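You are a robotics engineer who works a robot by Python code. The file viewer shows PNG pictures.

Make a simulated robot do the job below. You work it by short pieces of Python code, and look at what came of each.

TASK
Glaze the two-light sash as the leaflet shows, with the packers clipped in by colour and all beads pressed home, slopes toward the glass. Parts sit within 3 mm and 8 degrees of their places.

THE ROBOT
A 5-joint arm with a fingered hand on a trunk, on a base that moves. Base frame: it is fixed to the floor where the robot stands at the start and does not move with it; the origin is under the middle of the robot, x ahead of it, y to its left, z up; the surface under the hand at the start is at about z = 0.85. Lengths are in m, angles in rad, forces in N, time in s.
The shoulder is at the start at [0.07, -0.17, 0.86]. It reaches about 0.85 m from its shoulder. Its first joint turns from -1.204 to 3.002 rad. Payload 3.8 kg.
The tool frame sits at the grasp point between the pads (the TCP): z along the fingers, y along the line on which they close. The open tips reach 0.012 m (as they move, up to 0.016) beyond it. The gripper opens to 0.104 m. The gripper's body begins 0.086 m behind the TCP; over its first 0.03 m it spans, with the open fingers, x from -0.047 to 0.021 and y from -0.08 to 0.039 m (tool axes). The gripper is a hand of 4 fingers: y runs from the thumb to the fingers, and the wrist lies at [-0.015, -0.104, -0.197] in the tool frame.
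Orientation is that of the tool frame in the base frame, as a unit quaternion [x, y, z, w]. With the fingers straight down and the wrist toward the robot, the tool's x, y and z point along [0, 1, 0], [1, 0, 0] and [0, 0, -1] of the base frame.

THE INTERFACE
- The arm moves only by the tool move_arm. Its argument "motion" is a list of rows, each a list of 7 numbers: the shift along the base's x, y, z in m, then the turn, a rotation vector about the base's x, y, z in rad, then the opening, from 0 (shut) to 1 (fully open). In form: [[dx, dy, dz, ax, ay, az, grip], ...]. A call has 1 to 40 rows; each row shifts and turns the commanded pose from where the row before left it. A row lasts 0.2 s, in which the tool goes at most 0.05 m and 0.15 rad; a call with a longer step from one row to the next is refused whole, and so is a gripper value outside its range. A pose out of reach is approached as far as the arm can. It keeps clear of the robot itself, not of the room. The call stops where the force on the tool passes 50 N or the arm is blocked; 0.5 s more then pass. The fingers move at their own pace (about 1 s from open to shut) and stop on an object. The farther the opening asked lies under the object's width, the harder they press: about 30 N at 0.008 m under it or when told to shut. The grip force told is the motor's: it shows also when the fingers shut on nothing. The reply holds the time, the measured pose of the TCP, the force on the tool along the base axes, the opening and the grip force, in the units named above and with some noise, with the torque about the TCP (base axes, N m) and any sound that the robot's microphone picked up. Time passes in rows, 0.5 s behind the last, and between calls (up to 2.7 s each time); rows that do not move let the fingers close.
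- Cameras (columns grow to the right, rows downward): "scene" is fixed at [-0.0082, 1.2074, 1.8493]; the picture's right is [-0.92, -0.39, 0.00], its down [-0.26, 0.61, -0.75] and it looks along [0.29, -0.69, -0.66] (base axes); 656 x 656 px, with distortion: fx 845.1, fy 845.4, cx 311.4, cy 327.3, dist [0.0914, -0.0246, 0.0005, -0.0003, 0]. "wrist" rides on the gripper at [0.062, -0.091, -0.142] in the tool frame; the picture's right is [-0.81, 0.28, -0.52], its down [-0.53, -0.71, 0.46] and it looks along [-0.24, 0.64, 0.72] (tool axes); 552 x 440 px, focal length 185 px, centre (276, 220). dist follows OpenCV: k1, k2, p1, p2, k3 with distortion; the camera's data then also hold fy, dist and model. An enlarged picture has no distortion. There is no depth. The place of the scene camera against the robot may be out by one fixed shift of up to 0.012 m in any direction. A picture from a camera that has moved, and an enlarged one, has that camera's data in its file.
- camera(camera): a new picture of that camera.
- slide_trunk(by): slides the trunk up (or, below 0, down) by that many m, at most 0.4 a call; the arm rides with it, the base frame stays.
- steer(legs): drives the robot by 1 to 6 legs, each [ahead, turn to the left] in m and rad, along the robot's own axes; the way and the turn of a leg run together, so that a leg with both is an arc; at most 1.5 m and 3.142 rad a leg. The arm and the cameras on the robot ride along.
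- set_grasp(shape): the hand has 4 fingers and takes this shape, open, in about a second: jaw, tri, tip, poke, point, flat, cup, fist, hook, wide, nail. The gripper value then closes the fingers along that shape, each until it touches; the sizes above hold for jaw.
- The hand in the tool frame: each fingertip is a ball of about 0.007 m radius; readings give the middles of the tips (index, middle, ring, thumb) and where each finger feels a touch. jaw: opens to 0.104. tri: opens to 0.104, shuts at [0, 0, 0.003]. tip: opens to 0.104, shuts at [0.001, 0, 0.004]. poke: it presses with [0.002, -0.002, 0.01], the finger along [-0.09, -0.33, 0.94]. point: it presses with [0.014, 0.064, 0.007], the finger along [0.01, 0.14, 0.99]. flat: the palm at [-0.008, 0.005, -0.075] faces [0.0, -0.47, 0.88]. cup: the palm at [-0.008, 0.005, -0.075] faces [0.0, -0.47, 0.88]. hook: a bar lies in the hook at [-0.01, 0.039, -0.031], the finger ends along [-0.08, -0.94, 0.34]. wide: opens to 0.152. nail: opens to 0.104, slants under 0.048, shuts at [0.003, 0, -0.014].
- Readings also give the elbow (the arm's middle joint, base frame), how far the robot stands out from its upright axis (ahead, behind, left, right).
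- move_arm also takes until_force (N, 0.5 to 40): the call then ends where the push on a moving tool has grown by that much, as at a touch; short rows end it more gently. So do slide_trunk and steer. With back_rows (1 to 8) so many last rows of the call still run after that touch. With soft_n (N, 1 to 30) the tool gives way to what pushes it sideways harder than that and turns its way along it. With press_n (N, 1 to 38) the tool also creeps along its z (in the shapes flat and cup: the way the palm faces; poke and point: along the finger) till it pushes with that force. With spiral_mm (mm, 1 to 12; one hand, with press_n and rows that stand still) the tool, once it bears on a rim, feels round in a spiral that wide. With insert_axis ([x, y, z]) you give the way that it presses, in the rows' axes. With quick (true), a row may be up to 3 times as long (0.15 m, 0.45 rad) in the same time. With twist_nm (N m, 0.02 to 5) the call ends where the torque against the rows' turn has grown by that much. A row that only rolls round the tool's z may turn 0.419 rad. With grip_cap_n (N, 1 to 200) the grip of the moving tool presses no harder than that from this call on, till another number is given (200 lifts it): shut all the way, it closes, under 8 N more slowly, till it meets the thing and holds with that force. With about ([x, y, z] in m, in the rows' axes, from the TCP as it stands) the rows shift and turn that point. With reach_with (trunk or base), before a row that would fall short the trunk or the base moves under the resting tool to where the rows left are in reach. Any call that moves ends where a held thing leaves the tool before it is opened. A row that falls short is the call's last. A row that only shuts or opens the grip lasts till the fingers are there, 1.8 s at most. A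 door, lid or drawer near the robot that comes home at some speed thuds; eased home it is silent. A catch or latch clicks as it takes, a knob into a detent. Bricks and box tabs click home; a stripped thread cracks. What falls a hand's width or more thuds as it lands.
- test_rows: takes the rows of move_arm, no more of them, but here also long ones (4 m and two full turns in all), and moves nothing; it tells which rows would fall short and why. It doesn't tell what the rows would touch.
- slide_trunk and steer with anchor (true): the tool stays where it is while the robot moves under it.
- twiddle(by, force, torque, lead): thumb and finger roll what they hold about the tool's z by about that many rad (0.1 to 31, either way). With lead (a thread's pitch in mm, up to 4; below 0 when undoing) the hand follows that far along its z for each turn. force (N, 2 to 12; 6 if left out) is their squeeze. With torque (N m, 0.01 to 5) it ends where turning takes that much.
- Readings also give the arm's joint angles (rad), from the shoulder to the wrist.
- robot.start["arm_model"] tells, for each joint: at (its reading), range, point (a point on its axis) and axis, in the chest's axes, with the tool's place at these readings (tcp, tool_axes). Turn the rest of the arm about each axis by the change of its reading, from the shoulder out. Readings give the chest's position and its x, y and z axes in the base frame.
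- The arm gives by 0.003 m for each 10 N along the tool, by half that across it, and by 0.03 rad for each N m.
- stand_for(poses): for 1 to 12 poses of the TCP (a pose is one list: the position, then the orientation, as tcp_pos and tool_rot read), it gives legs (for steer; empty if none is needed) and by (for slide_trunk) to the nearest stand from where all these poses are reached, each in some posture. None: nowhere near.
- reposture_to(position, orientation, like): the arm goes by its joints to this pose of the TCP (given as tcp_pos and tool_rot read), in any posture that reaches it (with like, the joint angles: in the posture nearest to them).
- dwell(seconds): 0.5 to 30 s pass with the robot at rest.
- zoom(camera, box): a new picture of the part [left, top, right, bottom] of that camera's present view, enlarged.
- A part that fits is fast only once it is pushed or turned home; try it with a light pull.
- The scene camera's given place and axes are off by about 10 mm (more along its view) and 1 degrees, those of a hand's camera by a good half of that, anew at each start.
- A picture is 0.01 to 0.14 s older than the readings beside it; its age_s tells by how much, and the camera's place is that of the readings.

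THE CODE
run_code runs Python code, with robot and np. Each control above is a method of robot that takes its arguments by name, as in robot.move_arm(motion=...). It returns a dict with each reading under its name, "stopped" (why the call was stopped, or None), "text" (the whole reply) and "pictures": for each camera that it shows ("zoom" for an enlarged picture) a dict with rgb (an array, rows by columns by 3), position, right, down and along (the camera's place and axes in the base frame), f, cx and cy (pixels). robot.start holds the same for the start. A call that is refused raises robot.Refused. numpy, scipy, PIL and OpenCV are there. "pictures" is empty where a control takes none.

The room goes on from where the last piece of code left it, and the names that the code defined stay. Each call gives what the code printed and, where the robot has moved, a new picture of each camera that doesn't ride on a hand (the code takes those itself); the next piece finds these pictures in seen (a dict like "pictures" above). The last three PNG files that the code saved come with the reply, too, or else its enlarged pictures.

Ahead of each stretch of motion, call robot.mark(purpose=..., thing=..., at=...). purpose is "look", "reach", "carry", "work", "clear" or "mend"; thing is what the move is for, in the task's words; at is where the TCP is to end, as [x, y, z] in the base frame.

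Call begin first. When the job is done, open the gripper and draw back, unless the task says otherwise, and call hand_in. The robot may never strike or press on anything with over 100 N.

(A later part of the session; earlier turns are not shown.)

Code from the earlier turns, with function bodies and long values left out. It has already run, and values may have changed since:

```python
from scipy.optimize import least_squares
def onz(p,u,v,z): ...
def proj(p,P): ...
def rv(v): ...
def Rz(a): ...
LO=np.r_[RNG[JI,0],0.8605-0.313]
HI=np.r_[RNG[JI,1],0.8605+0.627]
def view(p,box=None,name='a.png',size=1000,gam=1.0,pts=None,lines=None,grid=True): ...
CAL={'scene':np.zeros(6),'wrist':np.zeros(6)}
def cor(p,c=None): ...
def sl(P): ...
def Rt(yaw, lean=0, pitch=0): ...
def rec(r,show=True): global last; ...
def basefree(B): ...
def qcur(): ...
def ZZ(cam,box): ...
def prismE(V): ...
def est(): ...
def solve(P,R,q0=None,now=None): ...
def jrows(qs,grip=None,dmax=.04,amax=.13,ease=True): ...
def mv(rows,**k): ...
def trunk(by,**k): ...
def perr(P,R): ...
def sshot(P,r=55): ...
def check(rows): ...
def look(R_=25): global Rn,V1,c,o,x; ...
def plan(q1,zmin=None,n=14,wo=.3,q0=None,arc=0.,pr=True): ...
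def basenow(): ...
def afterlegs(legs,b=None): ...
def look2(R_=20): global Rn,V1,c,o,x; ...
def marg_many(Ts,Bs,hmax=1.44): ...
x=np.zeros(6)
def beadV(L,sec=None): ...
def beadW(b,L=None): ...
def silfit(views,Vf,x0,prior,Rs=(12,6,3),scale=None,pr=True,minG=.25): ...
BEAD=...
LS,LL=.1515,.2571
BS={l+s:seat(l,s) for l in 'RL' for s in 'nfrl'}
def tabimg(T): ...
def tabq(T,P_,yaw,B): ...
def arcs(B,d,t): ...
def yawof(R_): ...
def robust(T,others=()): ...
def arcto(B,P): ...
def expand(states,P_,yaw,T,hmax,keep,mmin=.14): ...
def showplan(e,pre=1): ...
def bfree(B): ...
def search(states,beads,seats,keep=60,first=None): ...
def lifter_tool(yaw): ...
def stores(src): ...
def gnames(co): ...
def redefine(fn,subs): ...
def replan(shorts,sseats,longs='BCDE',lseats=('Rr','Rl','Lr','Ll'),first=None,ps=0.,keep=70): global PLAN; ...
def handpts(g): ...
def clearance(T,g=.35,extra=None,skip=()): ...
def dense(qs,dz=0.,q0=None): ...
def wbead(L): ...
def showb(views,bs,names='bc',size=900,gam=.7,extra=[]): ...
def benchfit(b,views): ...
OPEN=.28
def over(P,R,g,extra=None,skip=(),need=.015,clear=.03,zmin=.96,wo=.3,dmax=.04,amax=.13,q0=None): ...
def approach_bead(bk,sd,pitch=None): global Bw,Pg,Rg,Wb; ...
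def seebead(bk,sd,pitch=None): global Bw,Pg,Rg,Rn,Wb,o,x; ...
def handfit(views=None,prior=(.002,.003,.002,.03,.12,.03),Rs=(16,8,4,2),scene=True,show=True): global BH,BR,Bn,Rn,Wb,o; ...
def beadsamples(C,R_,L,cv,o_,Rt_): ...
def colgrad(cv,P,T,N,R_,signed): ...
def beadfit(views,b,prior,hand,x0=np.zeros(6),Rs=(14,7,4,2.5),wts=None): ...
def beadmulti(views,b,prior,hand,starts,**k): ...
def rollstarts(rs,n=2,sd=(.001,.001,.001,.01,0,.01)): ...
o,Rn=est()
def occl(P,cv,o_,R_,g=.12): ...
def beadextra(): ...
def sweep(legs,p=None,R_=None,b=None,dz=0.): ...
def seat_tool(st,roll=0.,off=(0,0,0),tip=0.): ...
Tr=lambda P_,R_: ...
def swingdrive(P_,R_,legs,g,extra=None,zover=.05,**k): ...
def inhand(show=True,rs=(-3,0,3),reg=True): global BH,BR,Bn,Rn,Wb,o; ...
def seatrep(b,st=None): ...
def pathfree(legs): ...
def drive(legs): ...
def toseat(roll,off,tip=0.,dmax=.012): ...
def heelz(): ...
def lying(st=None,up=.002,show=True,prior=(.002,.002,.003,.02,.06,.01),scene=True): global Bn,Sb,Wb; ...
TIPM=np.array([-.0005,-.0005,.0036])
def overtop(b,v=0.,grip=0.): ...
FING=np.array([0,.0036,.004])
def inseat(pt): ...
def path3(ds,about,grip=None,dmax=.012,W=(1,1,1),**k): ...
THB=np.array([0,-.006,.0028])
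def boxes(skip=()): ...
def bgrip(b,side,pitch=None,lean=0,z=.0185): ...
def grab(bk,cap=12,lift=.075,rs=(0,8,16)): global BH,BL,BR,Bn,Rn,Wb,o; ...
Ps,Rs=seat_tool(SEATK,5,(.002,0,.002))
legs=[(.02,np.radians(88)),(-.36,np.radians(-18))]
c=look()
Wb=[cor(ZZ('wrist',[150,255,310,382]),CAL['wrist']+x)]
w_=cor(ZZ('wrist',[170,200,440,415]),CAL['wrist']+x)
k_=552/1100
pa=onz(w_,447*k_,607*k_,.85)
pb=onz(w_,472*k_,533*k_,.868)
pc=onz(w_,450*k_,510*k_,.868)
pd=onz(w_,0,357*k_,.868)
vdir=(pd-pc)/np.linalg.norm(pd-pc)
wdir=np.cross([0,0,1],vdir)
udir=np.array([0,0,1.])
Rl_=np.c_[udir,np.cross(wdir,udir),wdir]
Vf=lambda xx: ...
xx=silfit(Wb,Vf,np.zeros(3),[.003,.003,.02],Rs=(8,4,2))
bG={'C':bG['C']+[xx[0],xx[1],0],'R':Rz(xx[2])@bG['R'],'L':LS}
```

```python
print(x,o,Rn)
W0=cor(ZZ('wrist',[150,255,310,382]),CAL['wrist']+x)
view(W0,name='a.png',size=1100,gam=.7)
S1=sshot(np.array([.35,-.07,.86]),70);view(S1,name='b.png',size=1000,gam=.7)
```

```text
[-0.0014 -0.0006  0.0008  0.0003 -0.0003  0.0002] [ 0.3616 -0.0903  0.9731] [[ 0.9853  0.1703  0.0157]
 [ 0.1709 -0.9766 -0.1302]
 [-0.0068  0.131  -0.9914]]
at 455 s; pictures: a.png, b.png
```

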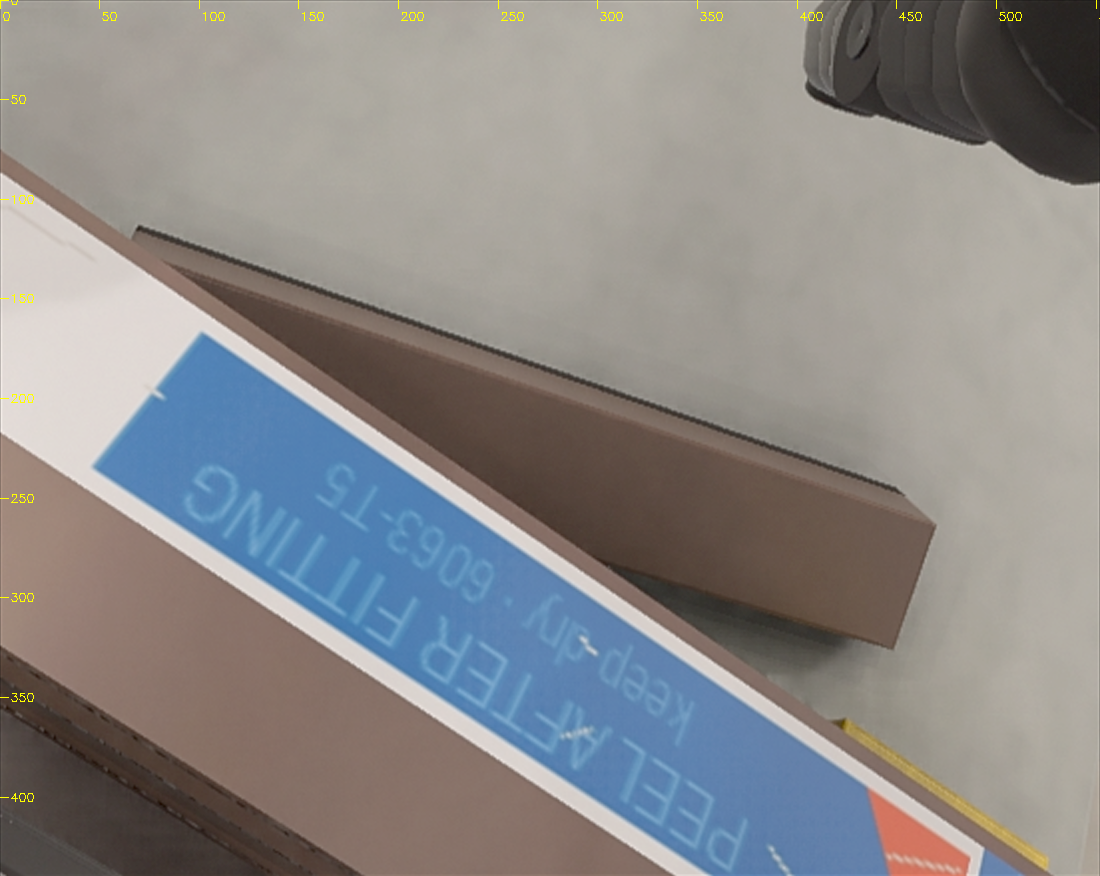

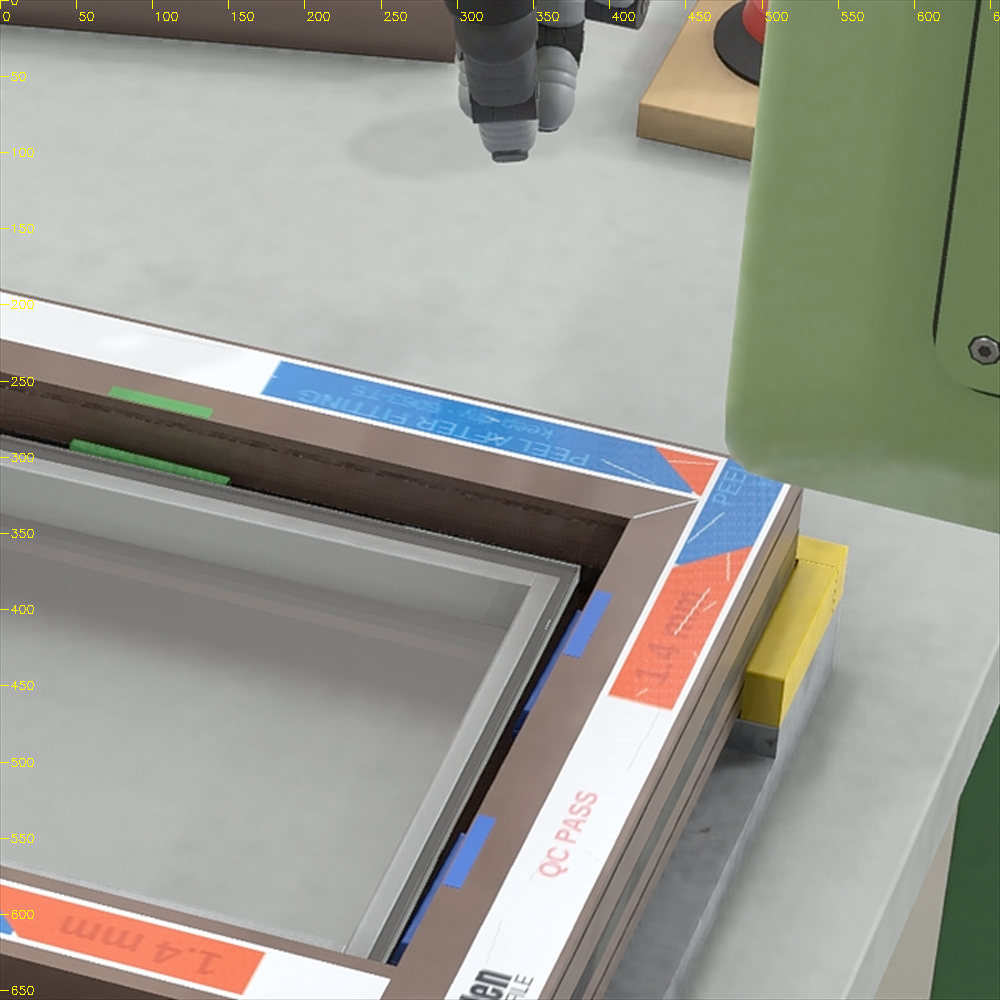

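```python
k_=1100/W0['rgb'].shape[1];print(W0['rgb'].shape,W0['position'])
ZB=BEAD['H']['C'][2];print('bench',ZB)
obs=np.array([(935,525),(893,648),(901,490),(138,227)])/k_
lin=[(np.array([170,264])/k_,0),(np.array([610,567])/k_,1)]
def lyingb(xx,phi):
    R_=Rz(xx[2])@rv([0,np.radians(phi),0]);V=beadV(LS)@R_.T;return {'C':np.array([xx[0],xx[1],ZB-V[:,2].min()+xx[3]]),'R':R_,'L':LS}
def dline(uv,a,b): t=(b-a)/np.linalg.norm(b-a);return (uv-a)@[-t[1],t[0]]
for name,s0,phi,idx in [('slope',106,122,(0,4,1)),('front',106,90,(0,4,1)),('slope+',106,115,(0,4,1)),('top',106,180,(1,0,2)),('upright',-74,0,(4,0,3))]:
    def f(xx):
        b=lyingb(xx,phi);V=beadW(b);near,far=(V[:5],V[5:]) if V[0,0]<V[5,0] else (V[5:],V[:5])
        un,uf=proj(W0,near),proj(W0,far)
        return np.r_[(un[list(idx)]-obs[:3]).ravel(),uf[idx[2]]-obs[3],dline(lin[0][0],un[idx[0]],uf[idx[0]]),dline(lin[1][0],un[idx[1]],uf[idx[1]]),xx[3]/.0005]
    s=least_squares(f,[.35,-.07,np.radians(s0),0],x_scale=[.001,.001,.01,.001]);print(name,np.round(s.x,4),np.degrees(s.x[2]),'rms',np.sqrt(np.mean(s.fun**2)),np.round(s.fun,1))
    if name=='slope': bG=lyingb(s.x,phi)
showb([W0],[bG],'a',size=1100)
```

```text
(440, 552, 3) [0.403  0.0239 1.0941]
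bench 0.85
slope [ 0.3461 -0.0661  1.8456  0.0002] 105.74562948056594 rms 1.25016185190959 [ 1.3  0.6 -0.2  1.1 -2.  -2.1  1.2 -1.3  1.5 -0.   0.4]
front [ 0.3471 -0.0706  1.8286 -0.0007] 104.76843290166127 rms 10.877393573835821 [ -2.7  -7.3  12.4  -1.1 -11.7  18.2  -7.3  15.7 -14.6 -10.   -1.4]
slope+ [ 0.3464 -0.0671  1.8437 -0.0001] 105.63787014779142 rms 2.0475065494485207 [ 0.9 -2.   2.7  1.7 -4.2  1.3 -0.8  2.2 -2.4 -0.7 -0.2]
top [ 0.3437 -0.0501  1.8219 -0.0026] 104.3852643191962 rms 10.742846082769471 [ -4.4  -0.5  11.5  -6.1  -2.3  21.4 -11.1  10.5  -9.5 -16.3  -5.2]
upright [ 0.3459 -0.0591 -1.3296 -0.0008] -76.18333296376387 rms 17.473633798540742 [ -3.9  27.8 -15.8 -25.8  16.3  13.5   1.2  -8.7  17.6 -28.5  -1.7]
at 455 s; pictures: a.png
```

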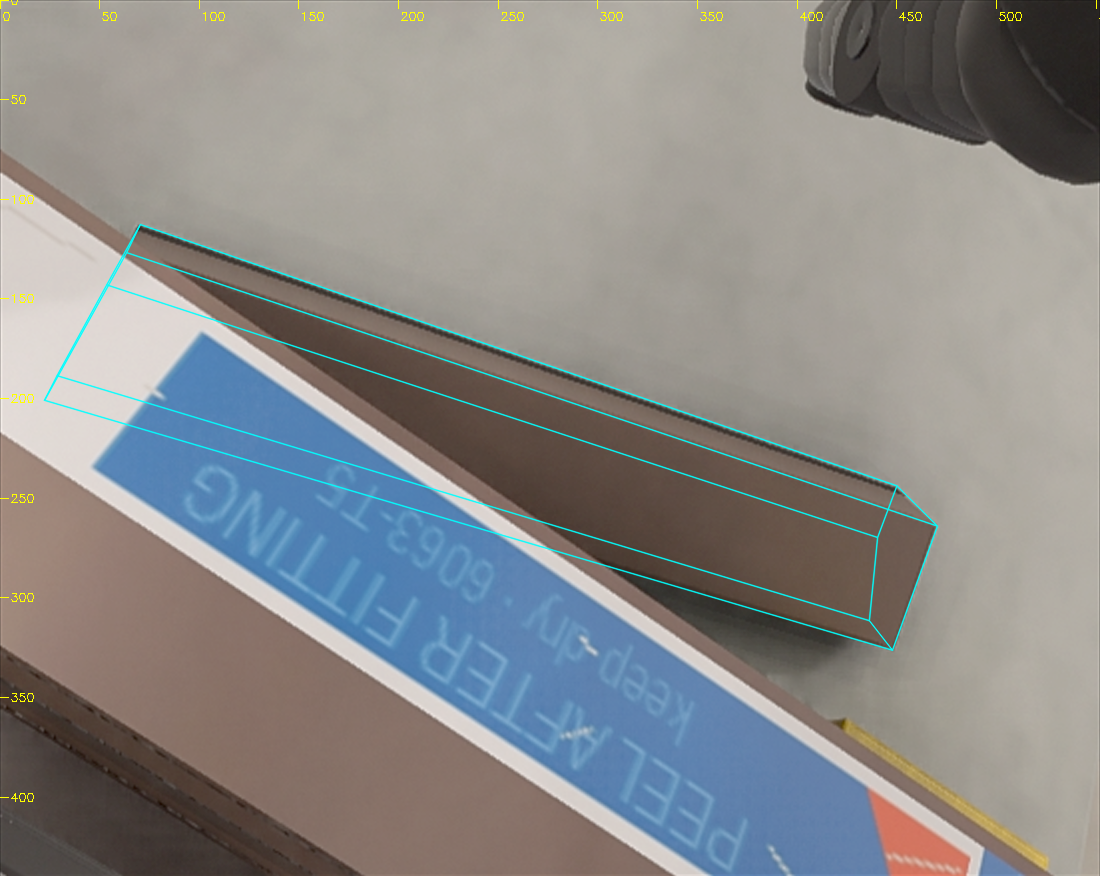

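```python
for b in boxes():
    print(b[0],np.round(b[1],4),np.round(np.degrees(np.arctan2(b[2][1,0],b[2][0,0])),1),np.round(b[3],4))
print(np.round(beadW(bG),4))
print(np.round(handpts(0),4))
print(last['fingertips'],TIPM,THB,FING)
print(np.round(np.degrees(qcur()),1),np.round(np.degrees(LO[:5])),np.round(np.degrees(HI[:5])))
```

```text
bench [0.58 0.2  0.8 ] 0.0 [0.37 0.68 0.05]
wall [1.06 0.   1.  ] 0.0 [0.1 2.  1. ]
lifter [ 0.338 -0.319  0.895] 0.0 [0.018 0.018 0.036]
block [ 0.338 -0.319  0.858] 0.0 [0.043 0.043 0.012]
sash [0.4223 0.2085 0.8841] 0.9 [0.1693 0.2443 0.034 ]
pstand [0.662 0.21  0.874] 0.0 [0.04  0.18  0.024]
ledge [0.83 0.21 0.89] 0.0 [0.115 0.23  0.04 ]
leaflet [0.83  0.21  1.045] 0.0 [0.025 0.215 0.15 ]
beadA [ 0.899  -0.3188  0.861 ] -1.0 [0.009  0.0758 0.011 ]
beadC [ 0.7407 -0.2862  0.861 ] 1.0 [0.009  0.1286 0.011 ]
beadH [ 0.5479 -0.0797  0.861 ] 91.3 [0.009  0.0758 0.011 ]
beadE [ 0.5347 -0.4086  0.861 ] 108.3 [0.009  0.1286 0.011 ]
beadD [ 0.5668 -0.2669  0.861 ] -76.2 [0.009  0.1286 0.011 ]
beadB [ 0.822  -0.1615  0.861 ] 170.1 [0.009  0.1286 0.011 ]
seatedRf [0.5441 0.1006 0.9167] -179.1 [0.009  0.0758 0.011 ]
[[ 0.419  -0.0456  0.8707]
 [ 0.4216 -0.0547  0.8555]
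 [ 0.4193 -0.0466  0.8502]
 [ 0.4155 -0.033   0.8502]
 [ 0.414  -0.0276  0.8591]
 [ 0.2732 -0.0867  0.8707]
 [ 0.2758 -0.0958  0.8555]
 [ 0.2735 -0.0877  0.8502]
 [ 0.2697 -0.0741  0.8502]
 [ 0.2681 -0.0687  0.8591]]
[[ 0.008   0.007   0.0036  0.008 ]
 [-0.009   0.007   0.0036  0.008 ]
 [ 0.     -0.007   0.0036  0.008 ]
 [ 0.008   0.019  -0.02    0.01  ]
 [-0.01    0.021  -0.02    0.01  ]
 [ 0.012   0.0312 -0.05    0.011 ]
 [-0.012   0.0342 -0.05    0.011 ]
 [-0.034   0.03   -0.055   0.012 ]
 [-0.025  -0.005  -0.066   0.008 ]
 [ 0.     -0.019  -0.028   0.011 ]
 [ 0.     -0.0302 -0.055   0.017 ]
 [ 0.     -0.05   -0.09    0.022 ]
 [ 0.     -0.058  -0.115   0.024 ]
 [ 0.      0.02   -0.095   0.02  ]
 [ 0.062  -0.091  -0.142   0.025 ]
 [-0.015  -0.104  -0.197   0.045 ]]
[[0.0092, 0.004, 0.0034], [-0.0074, 0.0041, 0.004], [-0.0247, -0.0071, -0.056], [-0.0002, -0.0074, 0.0032]] [-0.0005 -0.0005  0.0036] [ 0.     -0.006   0.0028] [0.     0.0036 0.004 ]
[-18.5  47.4  97.  -77.6  96.4] [ -66.  -23.    2. -115. -172.] [170. 147. 144. 115. 172.]
at 455 s; pictures: none, as the robot has not moved
```

```python
S1=sshot(np.array([.42,.45,.87]),110)
Rs_=Rz(np.radians(.9));cs=np.array([.4223,.2085,0])
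L_=[]
for z in (.85,.86,.87,.918):
    L_.append((cs+Rs_@[-.1693,.2443,z],cs+Rs_@[.1693,.2443,z]))
view(S1,name='a.png',size=1100,gam=.8,lines=L_)
view(S1,name='b.png',size=1100,gam=.8)
Wf=cor(robot.camera(camera='wrist')['pictures']['wrist']|{'cam':'wrist'},CAL['wrist']+x);view(Wf,name='c.png',size=1100,gam=.7)
```

```text
at 455 s; pictures: a.png, b.png, c.png
```

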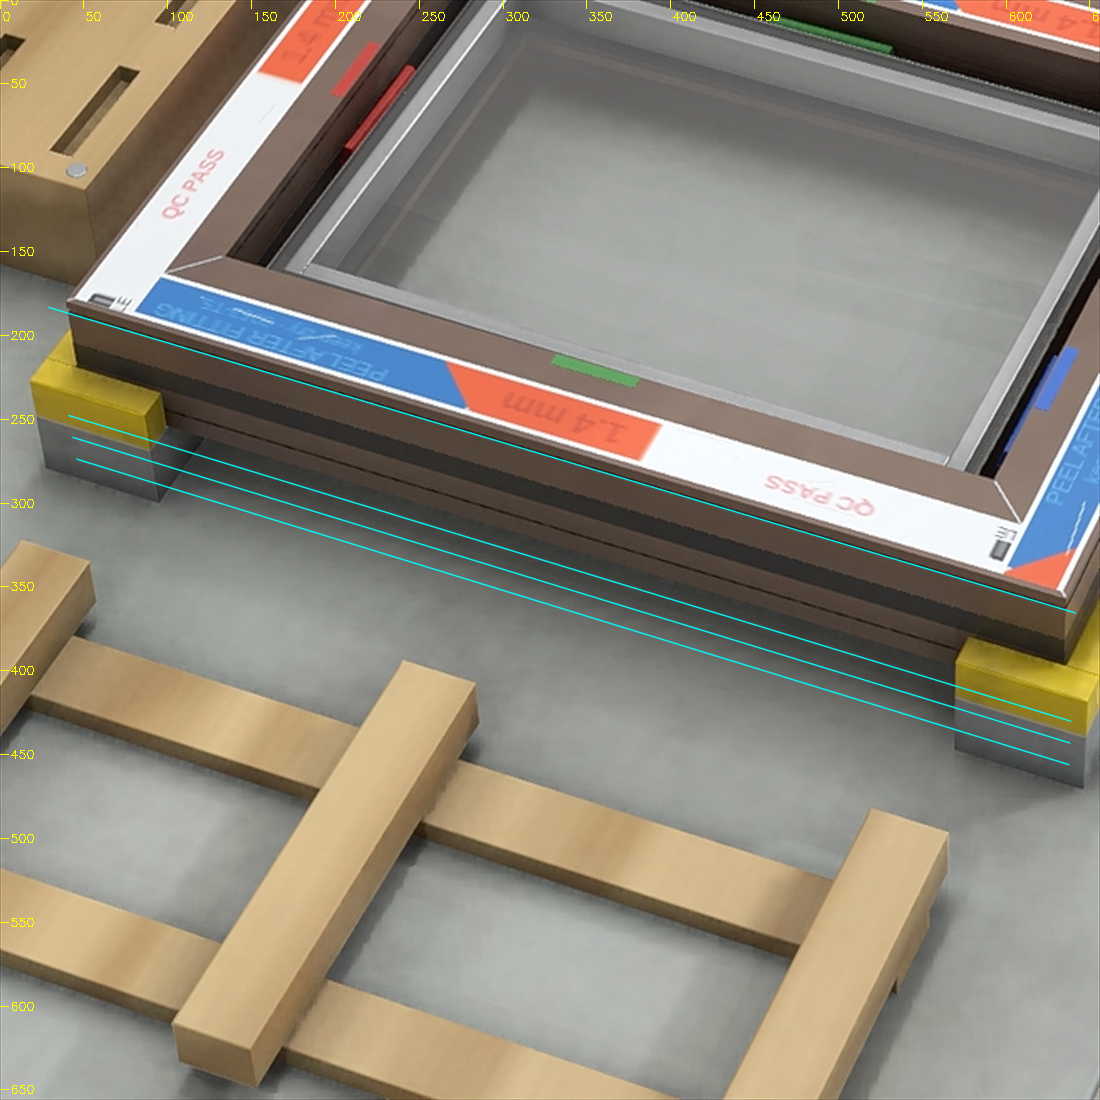

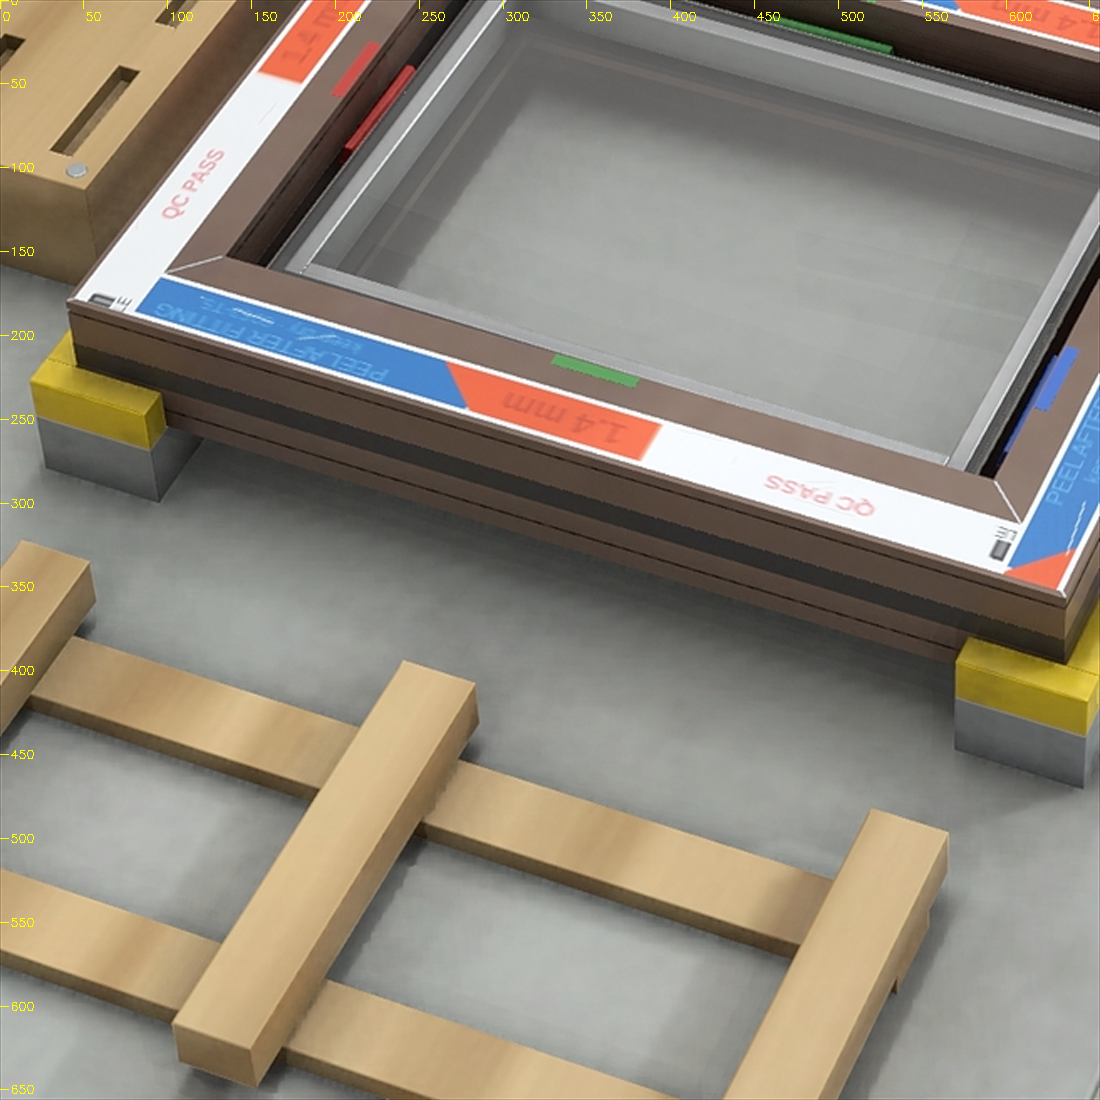

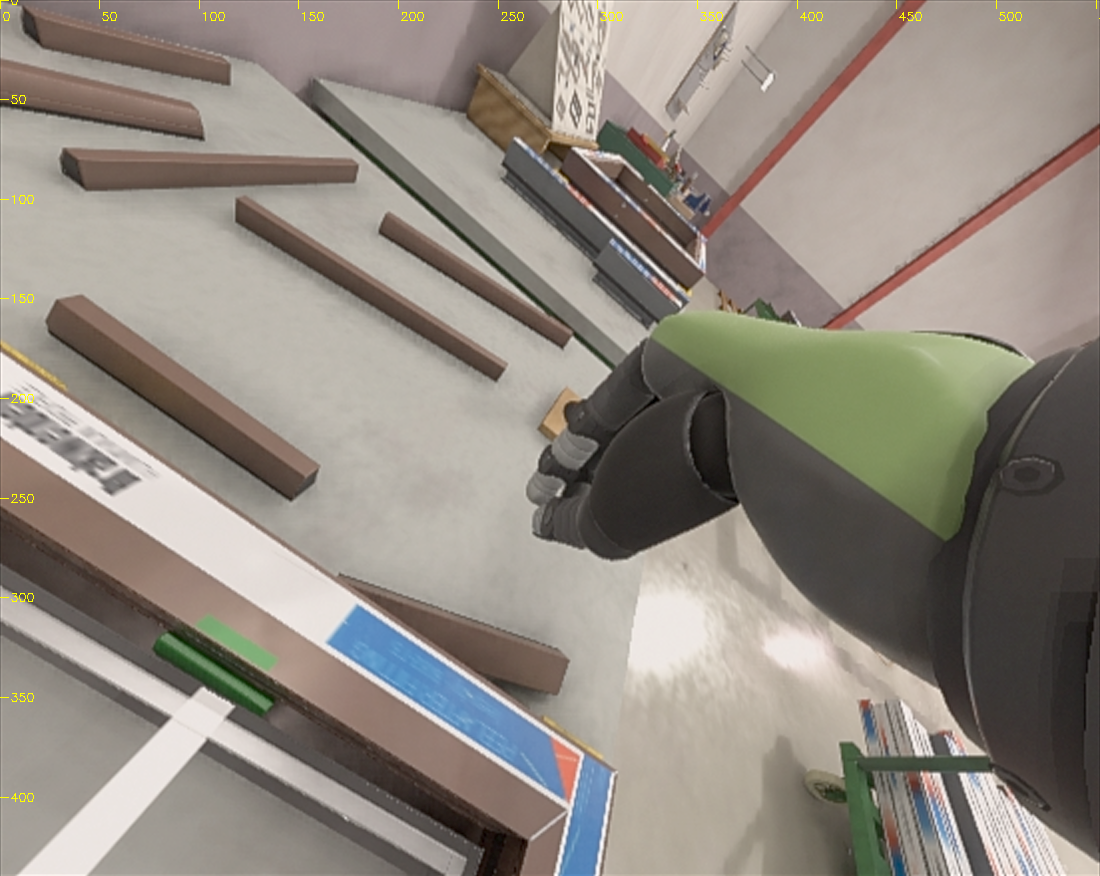

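```python
sG=Rz(np.radians(105.75))[:,0];aG=Rz(np.radians(15.75))[:,0]
THC=np.array([-.0002,-.0074,.0032])
def tryp(P,R,g,skip=()):
    try:
        q,dh=solve(P,R,q0=qcur())
    except AssertionError as e: return 'no '+str(e)[:60]
    return np.round(np.degrees(q)),round(dh,3),clearance([(P,R)],g,None,skip)
for v in (0,-.015,-.025):
  for yaw in (-74,-85):
    for pit in (4,0,-4,-8):
        R_=Rt(yaw,0,pit);P_=bG['C']+aG*v+[0,0,.007]-R_@THC
        print(v,yaw,pit,tryp(P_,R_,0))
bU={'C':np.array([*(bG['C']-sG*.029)[:2],.85]),'R':Rz(np.radians(105.75)),'L':LS}
for pit in (8,4,0,-4):
    P_,R_=bgrip(bU,-1,pit,z=.0155);print(pit,np.round(P_,4),tryp(P_,R_,OPEN))
```

```text
0 -74 4 (array([-22.,  45.,  95., -68.,  93.]), np.float64(-0.055), {'sash': -0.001, 'bench': 0.019, 'beadH': 0.106})
0 -74 0 (array([-16.,  39.,  81., -59.,  87.]), np.float64(0.0), {'sash': 0.002, 'bench': 0.019, 'beadH': 0.105})
0 -74 -4 (array([ -7.,  33.,  62., -47.,  81.]), np.float64(0.064), {'sash': 0.005, 'bench': 0.018, 'beadH': 0.104})
0 -74 -8 (array([ 10.,  28.,  25., -26.,  71.]), np.float64(0.129), {'sash': 0.008, 'bench': 0.017, 'beadH': 0.103})
0 -85 4 (array([-18.,  43.,  94., -78.,  98.]), np.float64(-0.061), {'sash': -0.001, 'bench': 0.019, 'beadH': 0.109})
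0 -85 0 (array([-14.,  38.,  82., -69.,  94.]), np.float64(-0.009), {'sash': 0.002, 'bench': 0.019, 'beadH': 0.109})
0 -85 -4 (array([ -7.,  33.,  66., -57.,  90.]), np.float64(0.048), {'sash': 0.005, 'bench': 0.018, 'beadH': 0.109})
0 -85 -8 (array([  5.,  29.,  39., -41.,  84.]), np.float64(0.109), {'sash': 0.008, 'bench': 0.017, 'beadH': 0.108})
-0.015 -74 4 (array([-24.,  46.,  95., -66.,  95.]), np.float64(-0.05), {'sash': 0.001, 'bench': 0.019, 'beadH': 0.12})
-0.015 -74 0 (array([-18.,  39.,  81., -57.,  89.]), np.float64(0.006), {'sash': 0.004, 'bench': 0.019, 'beadH': 0.119})
-0.015 -74 -4 (array([ -9.,  33.,  61., -45.,  81.]), np.float64(0.072), {'sash': 0.007, 'bench': 0.018, 'beadH': 0.118})
-0.015 -74 -8 (array([ 11.,  28.,  19., -21.,  71.]), np.float64(0.136), {'sash': 0.011, 'bench': 0.017, 'beadH': 0.117})
-0.015 -85 4 (array([-20.,  44.,  94., -76., 100.]), np.float64(-0.052), {'sash': 0.0, 'bench': 0.019, 'beadH': 0.123})
-0.015 -85 0 (array([-15.,  39.,  82., -66.,  96.]), np.float64(-0.001), {'sash': 0.004, 'bench': 0.019, 'beadH': 0.123})
-0.015 -85 -4 (array([ -8.,  34.,  65., -55.,  91.]), np.float64(0.057), {'sash': 0.007, 'bench': 0.018, 'beadH': 0.123})
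-0.015 -85 -8 (array([  4.,  29.,  36., -38.,  84.]), np.float64(0.118), {'sash': 0.011, 'bench': 0.017, 'beadH': 0.123})
-0.025 -74 4 (array([-26.,  47.,  95., -65.,  97.]), np.float64(-0.047), {'sash': 0.002, 'bench': 0.019, 'beadH': 0.129})
-0.025 -74 0 (array([-20.,  40.,  81., -56.,  90.]), np.float64(0.009), {'sash': 0.005, 'bench': 0.019, 'beadH': 0.128})
-0.025 -74 -4 (array([-10.,  33.,  60., -43.,  82.]), np.float64(0.076), {'sash': 0.009, 'bench': 0.018, 'beadH': 0.128})
-0.025 -74 -8 (array([ 13.,  28.,  14., -17.,  70.]), np.float64(0.14), {'sash': 0.013, 'bench': 0.017, 'beadH': 0.127})
-0.025 -85 4 (array([-22.,  44.,  93., -74., 101.]), np.float64(-0.047), {'sash': 0.001, 'bench': 0.019, 'beadH': 0.133})
-0.025 -85 0 (array([-17.,  39.,  81., -65.,  97.]), np.float64(0.004), {'sash': 0.005, 'bench': 0.019, 'beadH': 0.133})
-0.025 -85 -4 (array([ -9.,  34.,  64., -53.,  91.]), np.float64(0.063), {'sash': 0.009, 'bench': 0.018, 'beadH': 0.133})
-0.025 -85 -8 (array([  4.,  29.,  34., -35.,  84.]), np.float64(0.123), {'sash': 0.012, 'bench': 0.017, 'beadH': 0.132})
8 [ 0.3524 -0.0865  0.8673] (array([-24.,  50., 100., -73.,  98.]), np.float64(-0.107), {'sash': -0.012, 'bench': 0.003, 'beadH': 0.098})
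4 [ 0.3524 -0.0867  0.8682] (array([-20.,  44.,  90., -65.,  92.]), np.float64(-0.057), {'sash': -0.008, 'bench': 0.005, 'beadH': 0.098})
0 [ 0.3525 -0.087   0.8691] (array([-13.,  38.,  76., -56.,  86.]), np.float64(0.0), {'sash': -0.003, 'bench': 0.007, 'beadH': 0.098})
-4 [ 0.3526 -0.0872  0.8682] (array([ -3.,  32.,  54., -43.,  79.]), np.float64(0.064), {'sash': 0.001, 'bench': 0.005, 'beadH': 0.097})
at 455 s; pictures: none, as the robot has not moved
```

```python
print(basenow(),last['chest position'])
```

```text
[0.0295 0.4497 0.0033] [0.0295, 0.4497, 1.4692]
at 455 s; pictures: none, as the robot has not moved
```

```python
Rr_=Rt(-78,0,-5);Pr_=bG['C']+aG*(-.01)+[0,0,.007]-Rr_@THC
Pp_,Rp_=bgrip(bU,-1,-5,z=.0155)
Pl_,Rl_=bgrip(BS['Lf'],-1,3,z=.0155)
Bs=np.array([[x_,y_,np.radians(t_)] for x_ in np.arange(-.3,.16,.03) for y_ in np.arange(-.1,.6,.03) for t_ in np.arange(-30,101,5)])
fr=basefree(np.c_[Bs[:,:2],np.degrees(Bs[:,2])]);Bs=Bs[fr>.02];print(len(Bs))
m_,h_,q_=marg_many([(Pr_,Rr_),(Pp_,Rp_)],Bs,hmax=1.485)
ok=m_.min(1)>.06;b0=basenow()
cost=np.hypot(*(Bs[:,:2]-b0[:2]).T)+.3*np.abs(Bs[:,2]-b0[2])
for i in np.where(ok)[0][np.argsort(cost[ok])][:25]: print(np.round(Bs[i,:2],2),round(np.degrees(Bs[i,2])),np.round(m_[i],2),np.round(h_[i],3),np.round(np.degrees(q_[i,1])))
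print(ok.sum(),np.unique(np.round(np.degrees(Bs[ok,2]))))
```

```text
9068
[0.03 0.44] -10 [0.09 0.06] [1.464 1.469] [ -1.  29.  73. -59.  68.]
[-0.    0.41] -5 [0.12 0.1 ] [1.455 1.459] [ -3.  31.  77. -64.  74.]
[-0.    0.38] 0 [0.09 0.07] [1.464 1.467] [ -9.  32.  82. -65.  82.]
[-0.    0.44] -10 [0.12 0.11] [1.44  1.445] [  4.  29.  74. -64.  66.]
[0.03 0.44] -15 [0.11 0.09] [1.41  1.418] [  2.  28.  83. -69.  62.]
[-0.03  0.38] 0 [0.14 0.13] [1.45  1.453] [ -4.  31.  80. -68.  79.]
[0.03 0.41] -10 [0.14 0.12] [1.425 1.431] [ -5.  30.  87. -69.  70.]
[0.03 0.38] -5 [0.17 0.16] [1.432 1.437] [-11.  32.  91. -71.  78.]
[-0.03  0.41] -5 [0.14 0.13] [1.434 1.438] [  2.  30.  77. -68.  71.]
[-0.06  0.41] 0 [0.07 0.06] [1.468 1.469] [  4.  31.  65. -61.  74.]
[0.03 0.47] -15 [0.1  0.08] [1.449 1.457] [  7.  28.  68. -58.  60.]
[0.03 0.35] 0 [0.2  0.19] [1.434 1.438] [-18.  34.  96. -73.  86.]
[-0.    0.41] -10 [0.13 0.11] [1.399 1.406] [  0.  29.  87. -74.  68.]
[-0.    0.38] -5 [0.16 0.14] [1.415 1.42 ] [ -6.  31.  90. -74.  75.]
[0.06 0.38] -5 [0.16 0.15] [1.444 1.448] [-16.  33.  93. -68.  81.]
[0.06 0.41] -10 [0.16 0.14] [1.444 1.45 ] [ -9.  31.  87. -65.  73.]
[-0.    0.35] 0 [0.18 0.17] [1.424 1.428] [-12.  33.  94. -75.  83.]
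[0.06 0.35] 0 [0.18 0.17] [1.439 1.442] [-23.  35.  99. -71.  90.]
[-0.    0.44] -15 [0.1  0.08] [1.373 1.382] [  7.  27.  85. -76.  60.]
[0.06 0.44] -15 [0.12 0.1 ] [1.439 1.447] [ -2.  29.  81. -64.  64.]
[-0.03  0.44] -10 [0.12 0.1 ] [1.409 1.415] [  8.  29.  75. -69.  64.]
[-0.06  0.38] 0 [0.15 0.14] [1.432 1.434] [  0.  31.  79. -71.  76.]
[-0.    0.47] -15 [0.1  0.08] [1.415 1.423] [ 10.  27.  71. -65.  58.]
[-0.03  0.47] -10 [0.11 0.1 ] [1.445 1.449] [ 13.  29.  61. -58.  62.]
[-0.03  0.35] 0 [0.16 0.15] [1.409 1.414] [ -7.  32.  92. -78.  80.]
611 [-25. -20. -15. -10.  -5.   0.   5.  10.  15.  20.  25.  30.  35.  40.  45.  50.  55.]
at 455 s; pictures: none, as the robot has not moved
```

```python
ml,hl,ql=marg_many([(Pl_,Rl_)],Bs,hmax=1.44)
both=np.minimum(m_.min(1),ml[:,0])
for i in np.argsort(-both)[:5]: print('both',np.round(Bs[i,:2],2),round(np.degrees(Bs[i,2])),np.round(m_[i],2),np.round(ml[i],2))
for t_ in range(0,60,10):
    sel=np.where(np.isclose(np.degrees(Bs[:,2]),t_)&(m_.min(1)>.1))[0]
    print(t_,[(round(Bs[i,0],2),round(Bs[i,1],2),round(m_[i].min(),2),round(h_[i,1],2)) for i in sel[np.argsort(-m_[sel].min(1))][:7]])
for t_ in range(30,101,10):
    sel=np.where(np.isclose(np.degrees(Bs[:,2]),t_)&(ml[:,0]>.1))[0]
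    print('Lf',t_,[(round(Bs[i,0],2),round(Bs[i,1],2),round(ml[i,0],2),round(hl[i,0],2)) for i in sel[np.argsort(-ml[sel,0])][:7]])
```

```text
both [0.06 0.14] 65 [-0.01  0.04] [-0.02]
both [0.06 0.2 ] 60 [-0.06  0.02] [0.11]
both [0.06 0.11] 70 [-0.07 -0.03] [0.05]
both [0.15 0.47] 25 [-0.09 -0.01] [-0.05]
both [0.06 0.17] 60 [0.01 0.03] [-0.09]
0 [(np.float64(0.12), np.float64(0.32), np.float64(0.32), np.float64(1.4)), (np.float64(0.15), np.float64(0.32), np.float64(0.32), np.float64(1.39)), (np.float64(0.09), np.float64(0.32), np.float64(0.26), np.float64(1.4)), (np.float64(0.09), np.float64(0.29), np.float64(0.26), np.float64(1.36)), (np.float64(0.15), np.float64(0.35), np.float64(0.24), np.float64(1.42)), (np.float64(0.06), np.float64(0.29), np.float64(0.23), np.float64(1.36)), (np.float64(0.06), np.float64(0.32), np.float64(0.22), np.float64(1.4))]
10 [(np.float64(0.09), np.float64(0.29), np.float64(0.3), np.float64(1.41)), (np.float64(0.06), np.float64(0.26), np.float64(0.27), np.float64(1.38)), (np.float64(0.06), np.float64(0.29), np.float64(0.25), np.float64(1.42)), (np.float64(0.12), np.float64(0.29), np.float64(0.25), np.float64(1.39)), (np.float64(-0.27), np.float64(0.44), np.float64(0.25), np.float64(1.31)), (np.float64(0.09), np.float64(0.26), np.float64(0.24), np.float64(1.37)), (np.float64(0.12), np.float64(0.32), np.float64(0.24), np.float64(1.43))]
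20 [(np.float64(0.06), np.float64(0.23), np.float64(0.28), np.float64(1.4)), (np.float64(0.03), np.float64(0.23), np.float64(0.24), np.float64(1.41)), (np.float64(-0.3), np.float64(0.32), np.float64(0.23), np.float64(1.38)), (np.float64(-0.3), np.float64(0.35), np.float64(0.22), np.float64(1.38)), (np.float64(0.03), np.float64(0.2), np.float64(0.22), np.float64(1.37)), (np.float64(0.09), np.float64(0.26), np.float64(0.22), np.float64(1.41)), (np.float64(-0.3), np.float64(0.29), np.float64(0.22), np.float64(1.36))]
30 [(np.float64(0.06), np.float64(0.2), np.float64(0.24), np.float64(1.4)), (np.float64(0.03), np.float64(0.17), np.float64(0.21), np.float64(1.4)), (np.float64(0.03), np.float64(0.2), np.float64(0.21), np.float64(1.43)), (np.float64(0.06), np.float64(0.23), np.float64(0.19), np.float64(1.44)), (np.float64(-0.3), np.float64(0.14), np.float64(0.18), np.float64(1.36)), (np.float64(-0.3), np.float64(0.17), np.float64(0.18), np.float64(1.4)), (np.float64(-0.0), np.float64(0.17), np.float64(0.18), np.float64(1.42))]
40 [(np.float64(0.06), np.float64(0.14), np.float64(0.16), np.float64(1.38)), (np.float64(0.03), np.float64(0.14), np.float64(0.16), np.float64(1.42)), (np.float64(-0.3), np.float64(0.02), np.float64(0.16), np.float64(1.37)), (np.float64(0.06), np.float64(0.17), np.float64(0.15), np.float64(1.41)), (np.float64(-0.3), np.float64(0.05), np.float64(0.15), np.float64(1.42)), (np.float64(0.03), np.float64(0.11), np.float64(0.14), np.float64(1.38)), (np.float64(0.06), np.float64(0.2), np.float64(0.14), np.float64(1.44))]
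50 [(np.float64(0.06), np.float64(0.11), np.float64(0.12), np.float64(1.39)), (np.float64(-0.3), np.float64(-0.07), np.float64(0.12), np.float64(1.42))]
Lf 30 [(np.float64(0.09), np.float64(0.47), np.float64(0.26), np.float64(1.37)), (np.float64(0.03), np.float64(0.53), np.float64(0.25), np.float64(1.36)), (np.float64(0.09), np.float64(0.44), np.float64(0.23), np.float64(1.37)), (np.float64(-0.0), np.float64(0.53), np.float64(0.18), np.float64(1.35)), (np.float64(-0.03), np.float64(0.56), np.float64(0.18), np.float64(1.35)), (np.float64(-0.06), np.float64(0.59), np.float64(0.17), np.float64(1.35)), (np.float64(0.03), np.float64(0.5), np.float64(0.17), np.float64(1.33))]
Lf 40 [(np.float64(0.03), np.float64(0.35), np.float64(0.25), np.float64(1.37)), (np.float64(0.06), np.float64(0.41), np.float64(0.25), np.float64(1.36)), (np.float64(0.06), np.float64(0.38), np.float64(0.22), np.float64(1.36)), (np.float64(-0.03), np.float64(0.5), np.float64(0.21), np.float64(1.38)), (np.float64(-0.06), np.float64(0.53), np.float64(0.2), np.float64(1.39)), (np.float64(-0.09), np.float64(0.56), np.float64(0.18), np.float64(1.38)), (np.float64(-0.09), np.float64(0.59), np.float64(0.17), np.float64(1.4))]
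Lf 50 [(np.float64(0.03), np.float64(0.29), np.float64(0.29), np.float64(1.35)), (np.float64(0.03), np.float64(0.32), np.float64(0.27), np.float64(1.37)), (np.float64(-0.0), np.float64(0.26), np.float64(0.24), np.float64(1.35)), (np.float64(-0.0), np.float64(0.29), np.float64(0.23), np.float64(1.38)), (np.float64(0.03), np.float64(0.26), np.float64(0.23), np.float64(1.32)), (np.float64(-0.03), np.float64(0.26), np.float64(0.23), np.float64(1.38)), (np.float64(0.03), np.float64(0.38), np.float64(0.21), np.float64(1.36))]
Lf 60 [(np.float64(0.03), np.float64(0.23), np.float64(0.31), np.float64(1.36)), (np.float64(-0.0), np.float64(0.2), np.float64(0.3), np.float64(1.36)), (np.float64(0.03), np.float64(0.2), np.float64(0.28), np.float64(1.33)), (np.float64(-0.0), np.float64(0.17), np.float64(0.26), np.float64(1.33)), (np.float64(0.03), np.float64(0.26), np.float64(0.26), np.float64(1.38)), (np.float64(-0.03), np.float64(0.17), np.float64(0.26), np.float64(1.36)), (np.float64(0.03), np.float64(0.29), np.float64(0.23), np.float64(1.38))]
Lf 70 [(np.float64(0.03), np.float64(0.14), np.float64(0.32), np.float64(1.36)), (np.float64(-0.0), np.float64(0.11), np.float64(0.29), np.float64(1.37)), (np.float64(-0.24), np.float64(0.02), np.float64(0.28), np.float64(1.35)), (np.float64(-0.0), np.float64(0.08), np.float64(0.28), np.float64(1.33)), (np.float64(-0.03), np.float64(0.08), np.float64(0.27), np.float64(1.36)), (np.float64(-0.18), np.float64(-0.01), np.float64(0.26), np.float64(1.3)), (np.float64(-0.21), np.float64(0.02), np.float64(0.26), np.float64(1.37))]
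Lf 80 [(np.float64(-0.18), np.float64(-0.07), np.float64(0.32), np.float64(1.35)), (np.float64(-0.15), np.float64(-0.07), np.float64(0.3), np.float64(1.36)), (np.float64(-0.12), np.float64(-0.07), np.float64(0.29), np.float64(1.36)), (np.float64(0.03), np.float64(0.02), np.float64(0.29), np.float64(1.36)), (np.float64(-0.09), np.float64(-0.07), np.float64(0.29), np.float64(1.34)), (np.float64(-0.0), np.float64(-0.01), np.float64(0.29), np.float64(1.36)), (np.float64(-0.06), np.float64(-0.07), np.float64(0.29), np.float64(1.31))]
Lf 90 [(np.float64(0.03), np.float64(-0.1), np.float64(0.3), np.float64(1.36)), (np.float64(-0.18), np.float64(0.59), np.float64(0.23), np.float64(1.37)), (np.float64(-0.0), np.float64(-0.1), np.float64(0.18), np.float64(1.39)), (np.float64(-0.15), np.float64(0.59), np.float64(0.17), np.float64(1.4)), (np.float64(0.03), np.float64(-0.07), np.float64(0.16), np.float64(1.4)), (np.float64(-0.21), np.float64(0.59), np.float64(0.15), np.float64(1.32)), (np.float64(-0.18), np.float64(-0.1), np.float64(0.12), np.float64(1.41))]
Lf 100 [(np.float64(-0.21), np.float64(0.53), np.float64(0.19), np.float64(1.31)), (np.float64(-0.21), np.float64(0.5), np.float64(0.18), np.float64(1.37)), (np.float64(-0.18), np.float64(0.53), np.float64(0.17), np.float64(1.35)), (np.float64(-0.15), np.float64(0.56), np.float64(0.16), np.float64(1.29)), (np.float64(-0.12), np.float64(0.56), np.float64(0.15), np.float64(1.3)), (np.float64(-0.15), np.float64(0.53), np.float64(0.14), np.float64(1.37)), (np.float64(-0.18), np.float64(0.5), np.float64(0.14), np.float64(1.41))]
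at 455 s; pictures: none, as the robot has not moved
```

```python
legs=[(0.,np.radians(-14))]
B1=afterlegs(legs);print(marg_many([(Pr_,Rr_),(Pp_,Rp_)],[B1,B1+[0,0,.02],B1-[0,0,.02]],hmax=1.485)[:2],pathfree(legs),clearance(sweep(legs),0))
robot.mark(purpose='mend',thing='fallen short bead',at=[float(v) for v in Pr_])
drive(legs)
print(basenow(),est()[0])
q,dh=solve(Pr_,Rr_);print(np.round(np.degrees(q)),dh)
qs=plan(q,zmin=.96,wo=.3,pr=False);print(len(qs),clearance(dense(qs,0),0),np.round([t[0] for t in dense(qs)][::6],3))
```

```text
(array([[0.1138, 0.0919],
       [0.1193, 0.0977],
       [0.1078, 0.0857]]), array([[1.4366, 1.4437],
       [1.4489, 1.4556],
       [1.4234, 1.431 ]])) 0.09198179166864676 {'sash': 0.06, 'bench': 0.11, 'beadH': 0.132}
t 456.7 tcp [0.2224, -0.1534, 0.9739] F [-0.4, 0.6, 0.5] w 0.0 ff 11.7 chest 1.4694 {'stops so far': 1}
base [  0.0292   0.45   -13.8543]
[ 0.0292  0.45   -0.2418] [ 0.2206 -0.154   0.9723]
[ -0.  29.  84. -70.  68.] -0.03293621383190789
14 {'sash': 0.024, 'bench': 0.053, 'beadH': 0.121} [[ 0.223 -0.154  0.974]
 [ 0.239 -0.142  0.973]
 [ 0.256 -0.131  0.972]
 [ 0.274 -0.12   0.97 ]
 [ 0.293 -0.112  0.968]
 [ 0.315 -0.106  0.964]
 [ 0.334 -0.098  0.95 ]
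 [ 0.34  -0.077  0.915]]
at 457 s; pictures: scene
```

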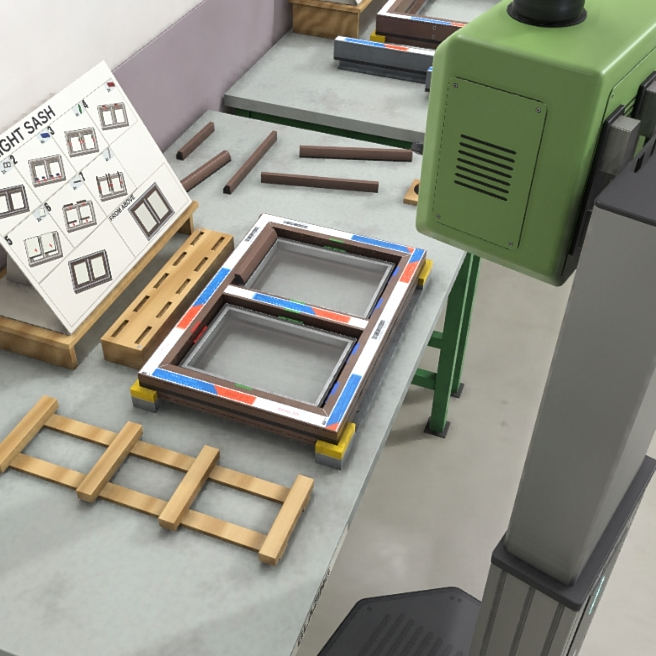

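```python
rows,path=jrows(qs,grip=0.);check(rows);r=mv(rows)
c=look2();print(np.round(x*1e3,1),o)
W0=cor(ZZ('wrist',[130,200,406,420]),CAL['wrist']+x);showb([W0],[bG],'a',size=1100)
```

```text
t 458.3 tcp [0.3411, -0.076, 0.9143] F [0.8, -0.3, 0.1] w 0.0 ff 11.9 chest 1.4694 {'stops so far': 1}
reg pts 10 lines 44 rms 0.29 off mm [ 0.4674  0.2018 -1.341 ] mrad [ 0.3188 -1.9362  0.8009]
[-0.8  0.5  0.8  1.1 -1.7  0.5] [ 0.3386 -0.0758  0.9142]
at 458 s; pictures: scene, a.png
```

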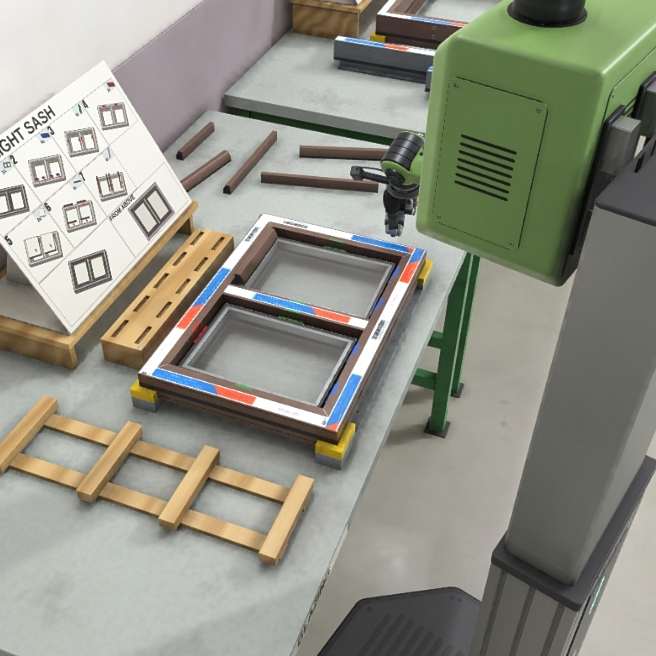

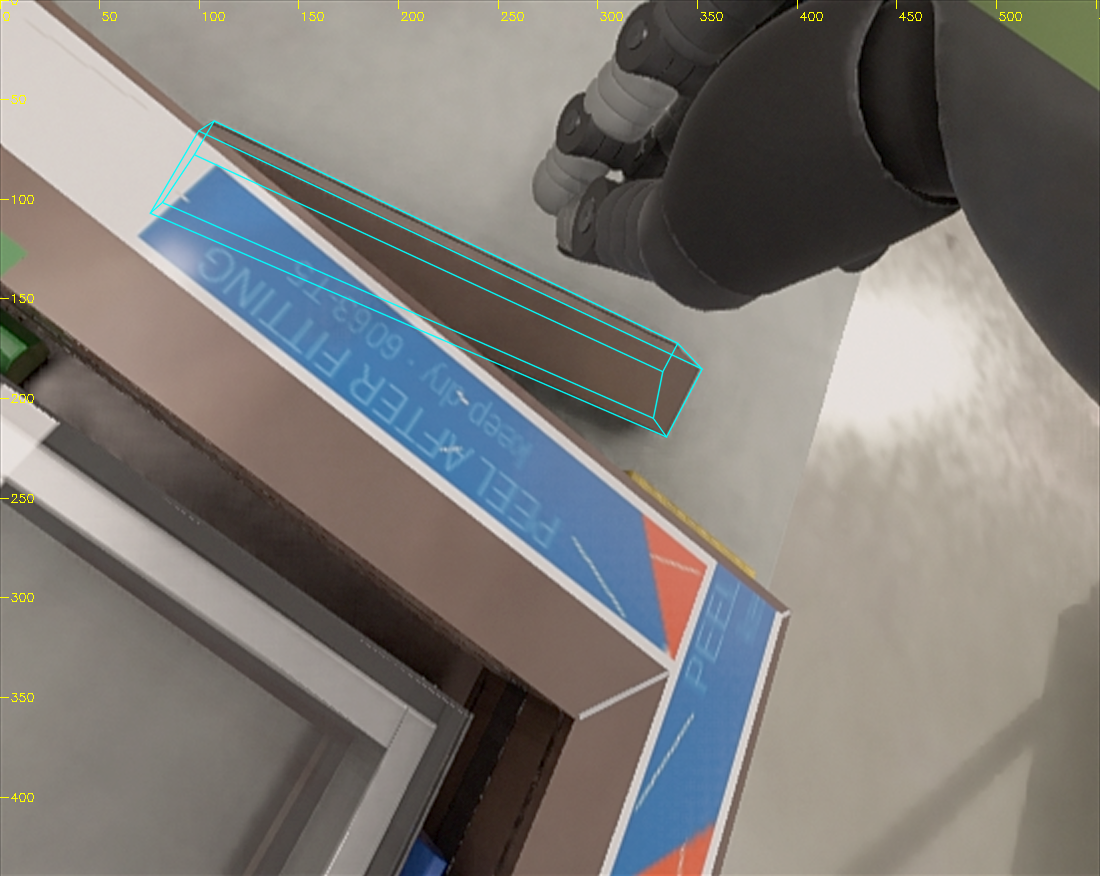

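```python
def thumbrel():
    o_,R_=est();d=o_+R_@np.array(last['fingertips'][3])-bG['C'];return np.array([d@sG,d@aG,d[2]])
print('thumb vs heel (to sash, along, up) mm',np.round(thumbrel()*1e3,1))
d=thumbrel()
if abs(d[0]-.002)>.0012: print('needs nudge')
else:
    r=trunk(-(d[2]-.004),until_force=2);print(r['stopped'],r.get('touch'),np.round(thumbrel()*1e3,1),r['fingertips'])
    W0=cor(ZZ('wrist',[170,220,346,360]),CAL['wrist']+x);showb([W0],[bG],'a',size=1100)
```

```text
thumb vs heel (to sash, along, up) mm [ -3.3 -10.   42. ]
needs nudge
at 458 s; pictures: none, as the robot has not moved
```

```python
print(last['fingertips'],Pr_,perr(Pr_,Rr_)[0],last['fingertips'][3])
o_,R_=est();tips=o_+np.array(last['fingertips'])@R_.T
W0=cor(ZZ('wrist',[225,215,345,311]),CAL['wrist']+x)
def ballc(P,r,cv,n=24):
    d=P-cv['position'];d/=np.linalg.norm(d);a=np.cross(d,[0,0,1]);a/=np.linalg.norm(a);b=np.cross(d,a);Q=[P+r*(a*np.cos(t)+b*np.sin(t)) for t in np.linspace(0,2*np.pi,n+1)];return list(zip(Q[:-1],Q[1:]))
view(W0,name='a.png',size=1000,gam=.6,lines=ballc(tips[0],.007,W0)+ballc(tips[3],.007,W0))
```

```text
err mm [ 0.3525  0.5122 33.9206] deg [0.117  0.0421 0.0852]
[[0.0087, 0.003, 0.0038], [-0.01, 0.0009, 0.0027], [-0.0253, -0.005, -0.0658], [-0.0004, -0.0038, 0.0018]] [ 0.3383 -0.0763  0.8803] [ 0.3386 -0.0758  0.9142] [-0.0004, -0.0038, 0.0018]
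at 458 s; pictures: a.png
```

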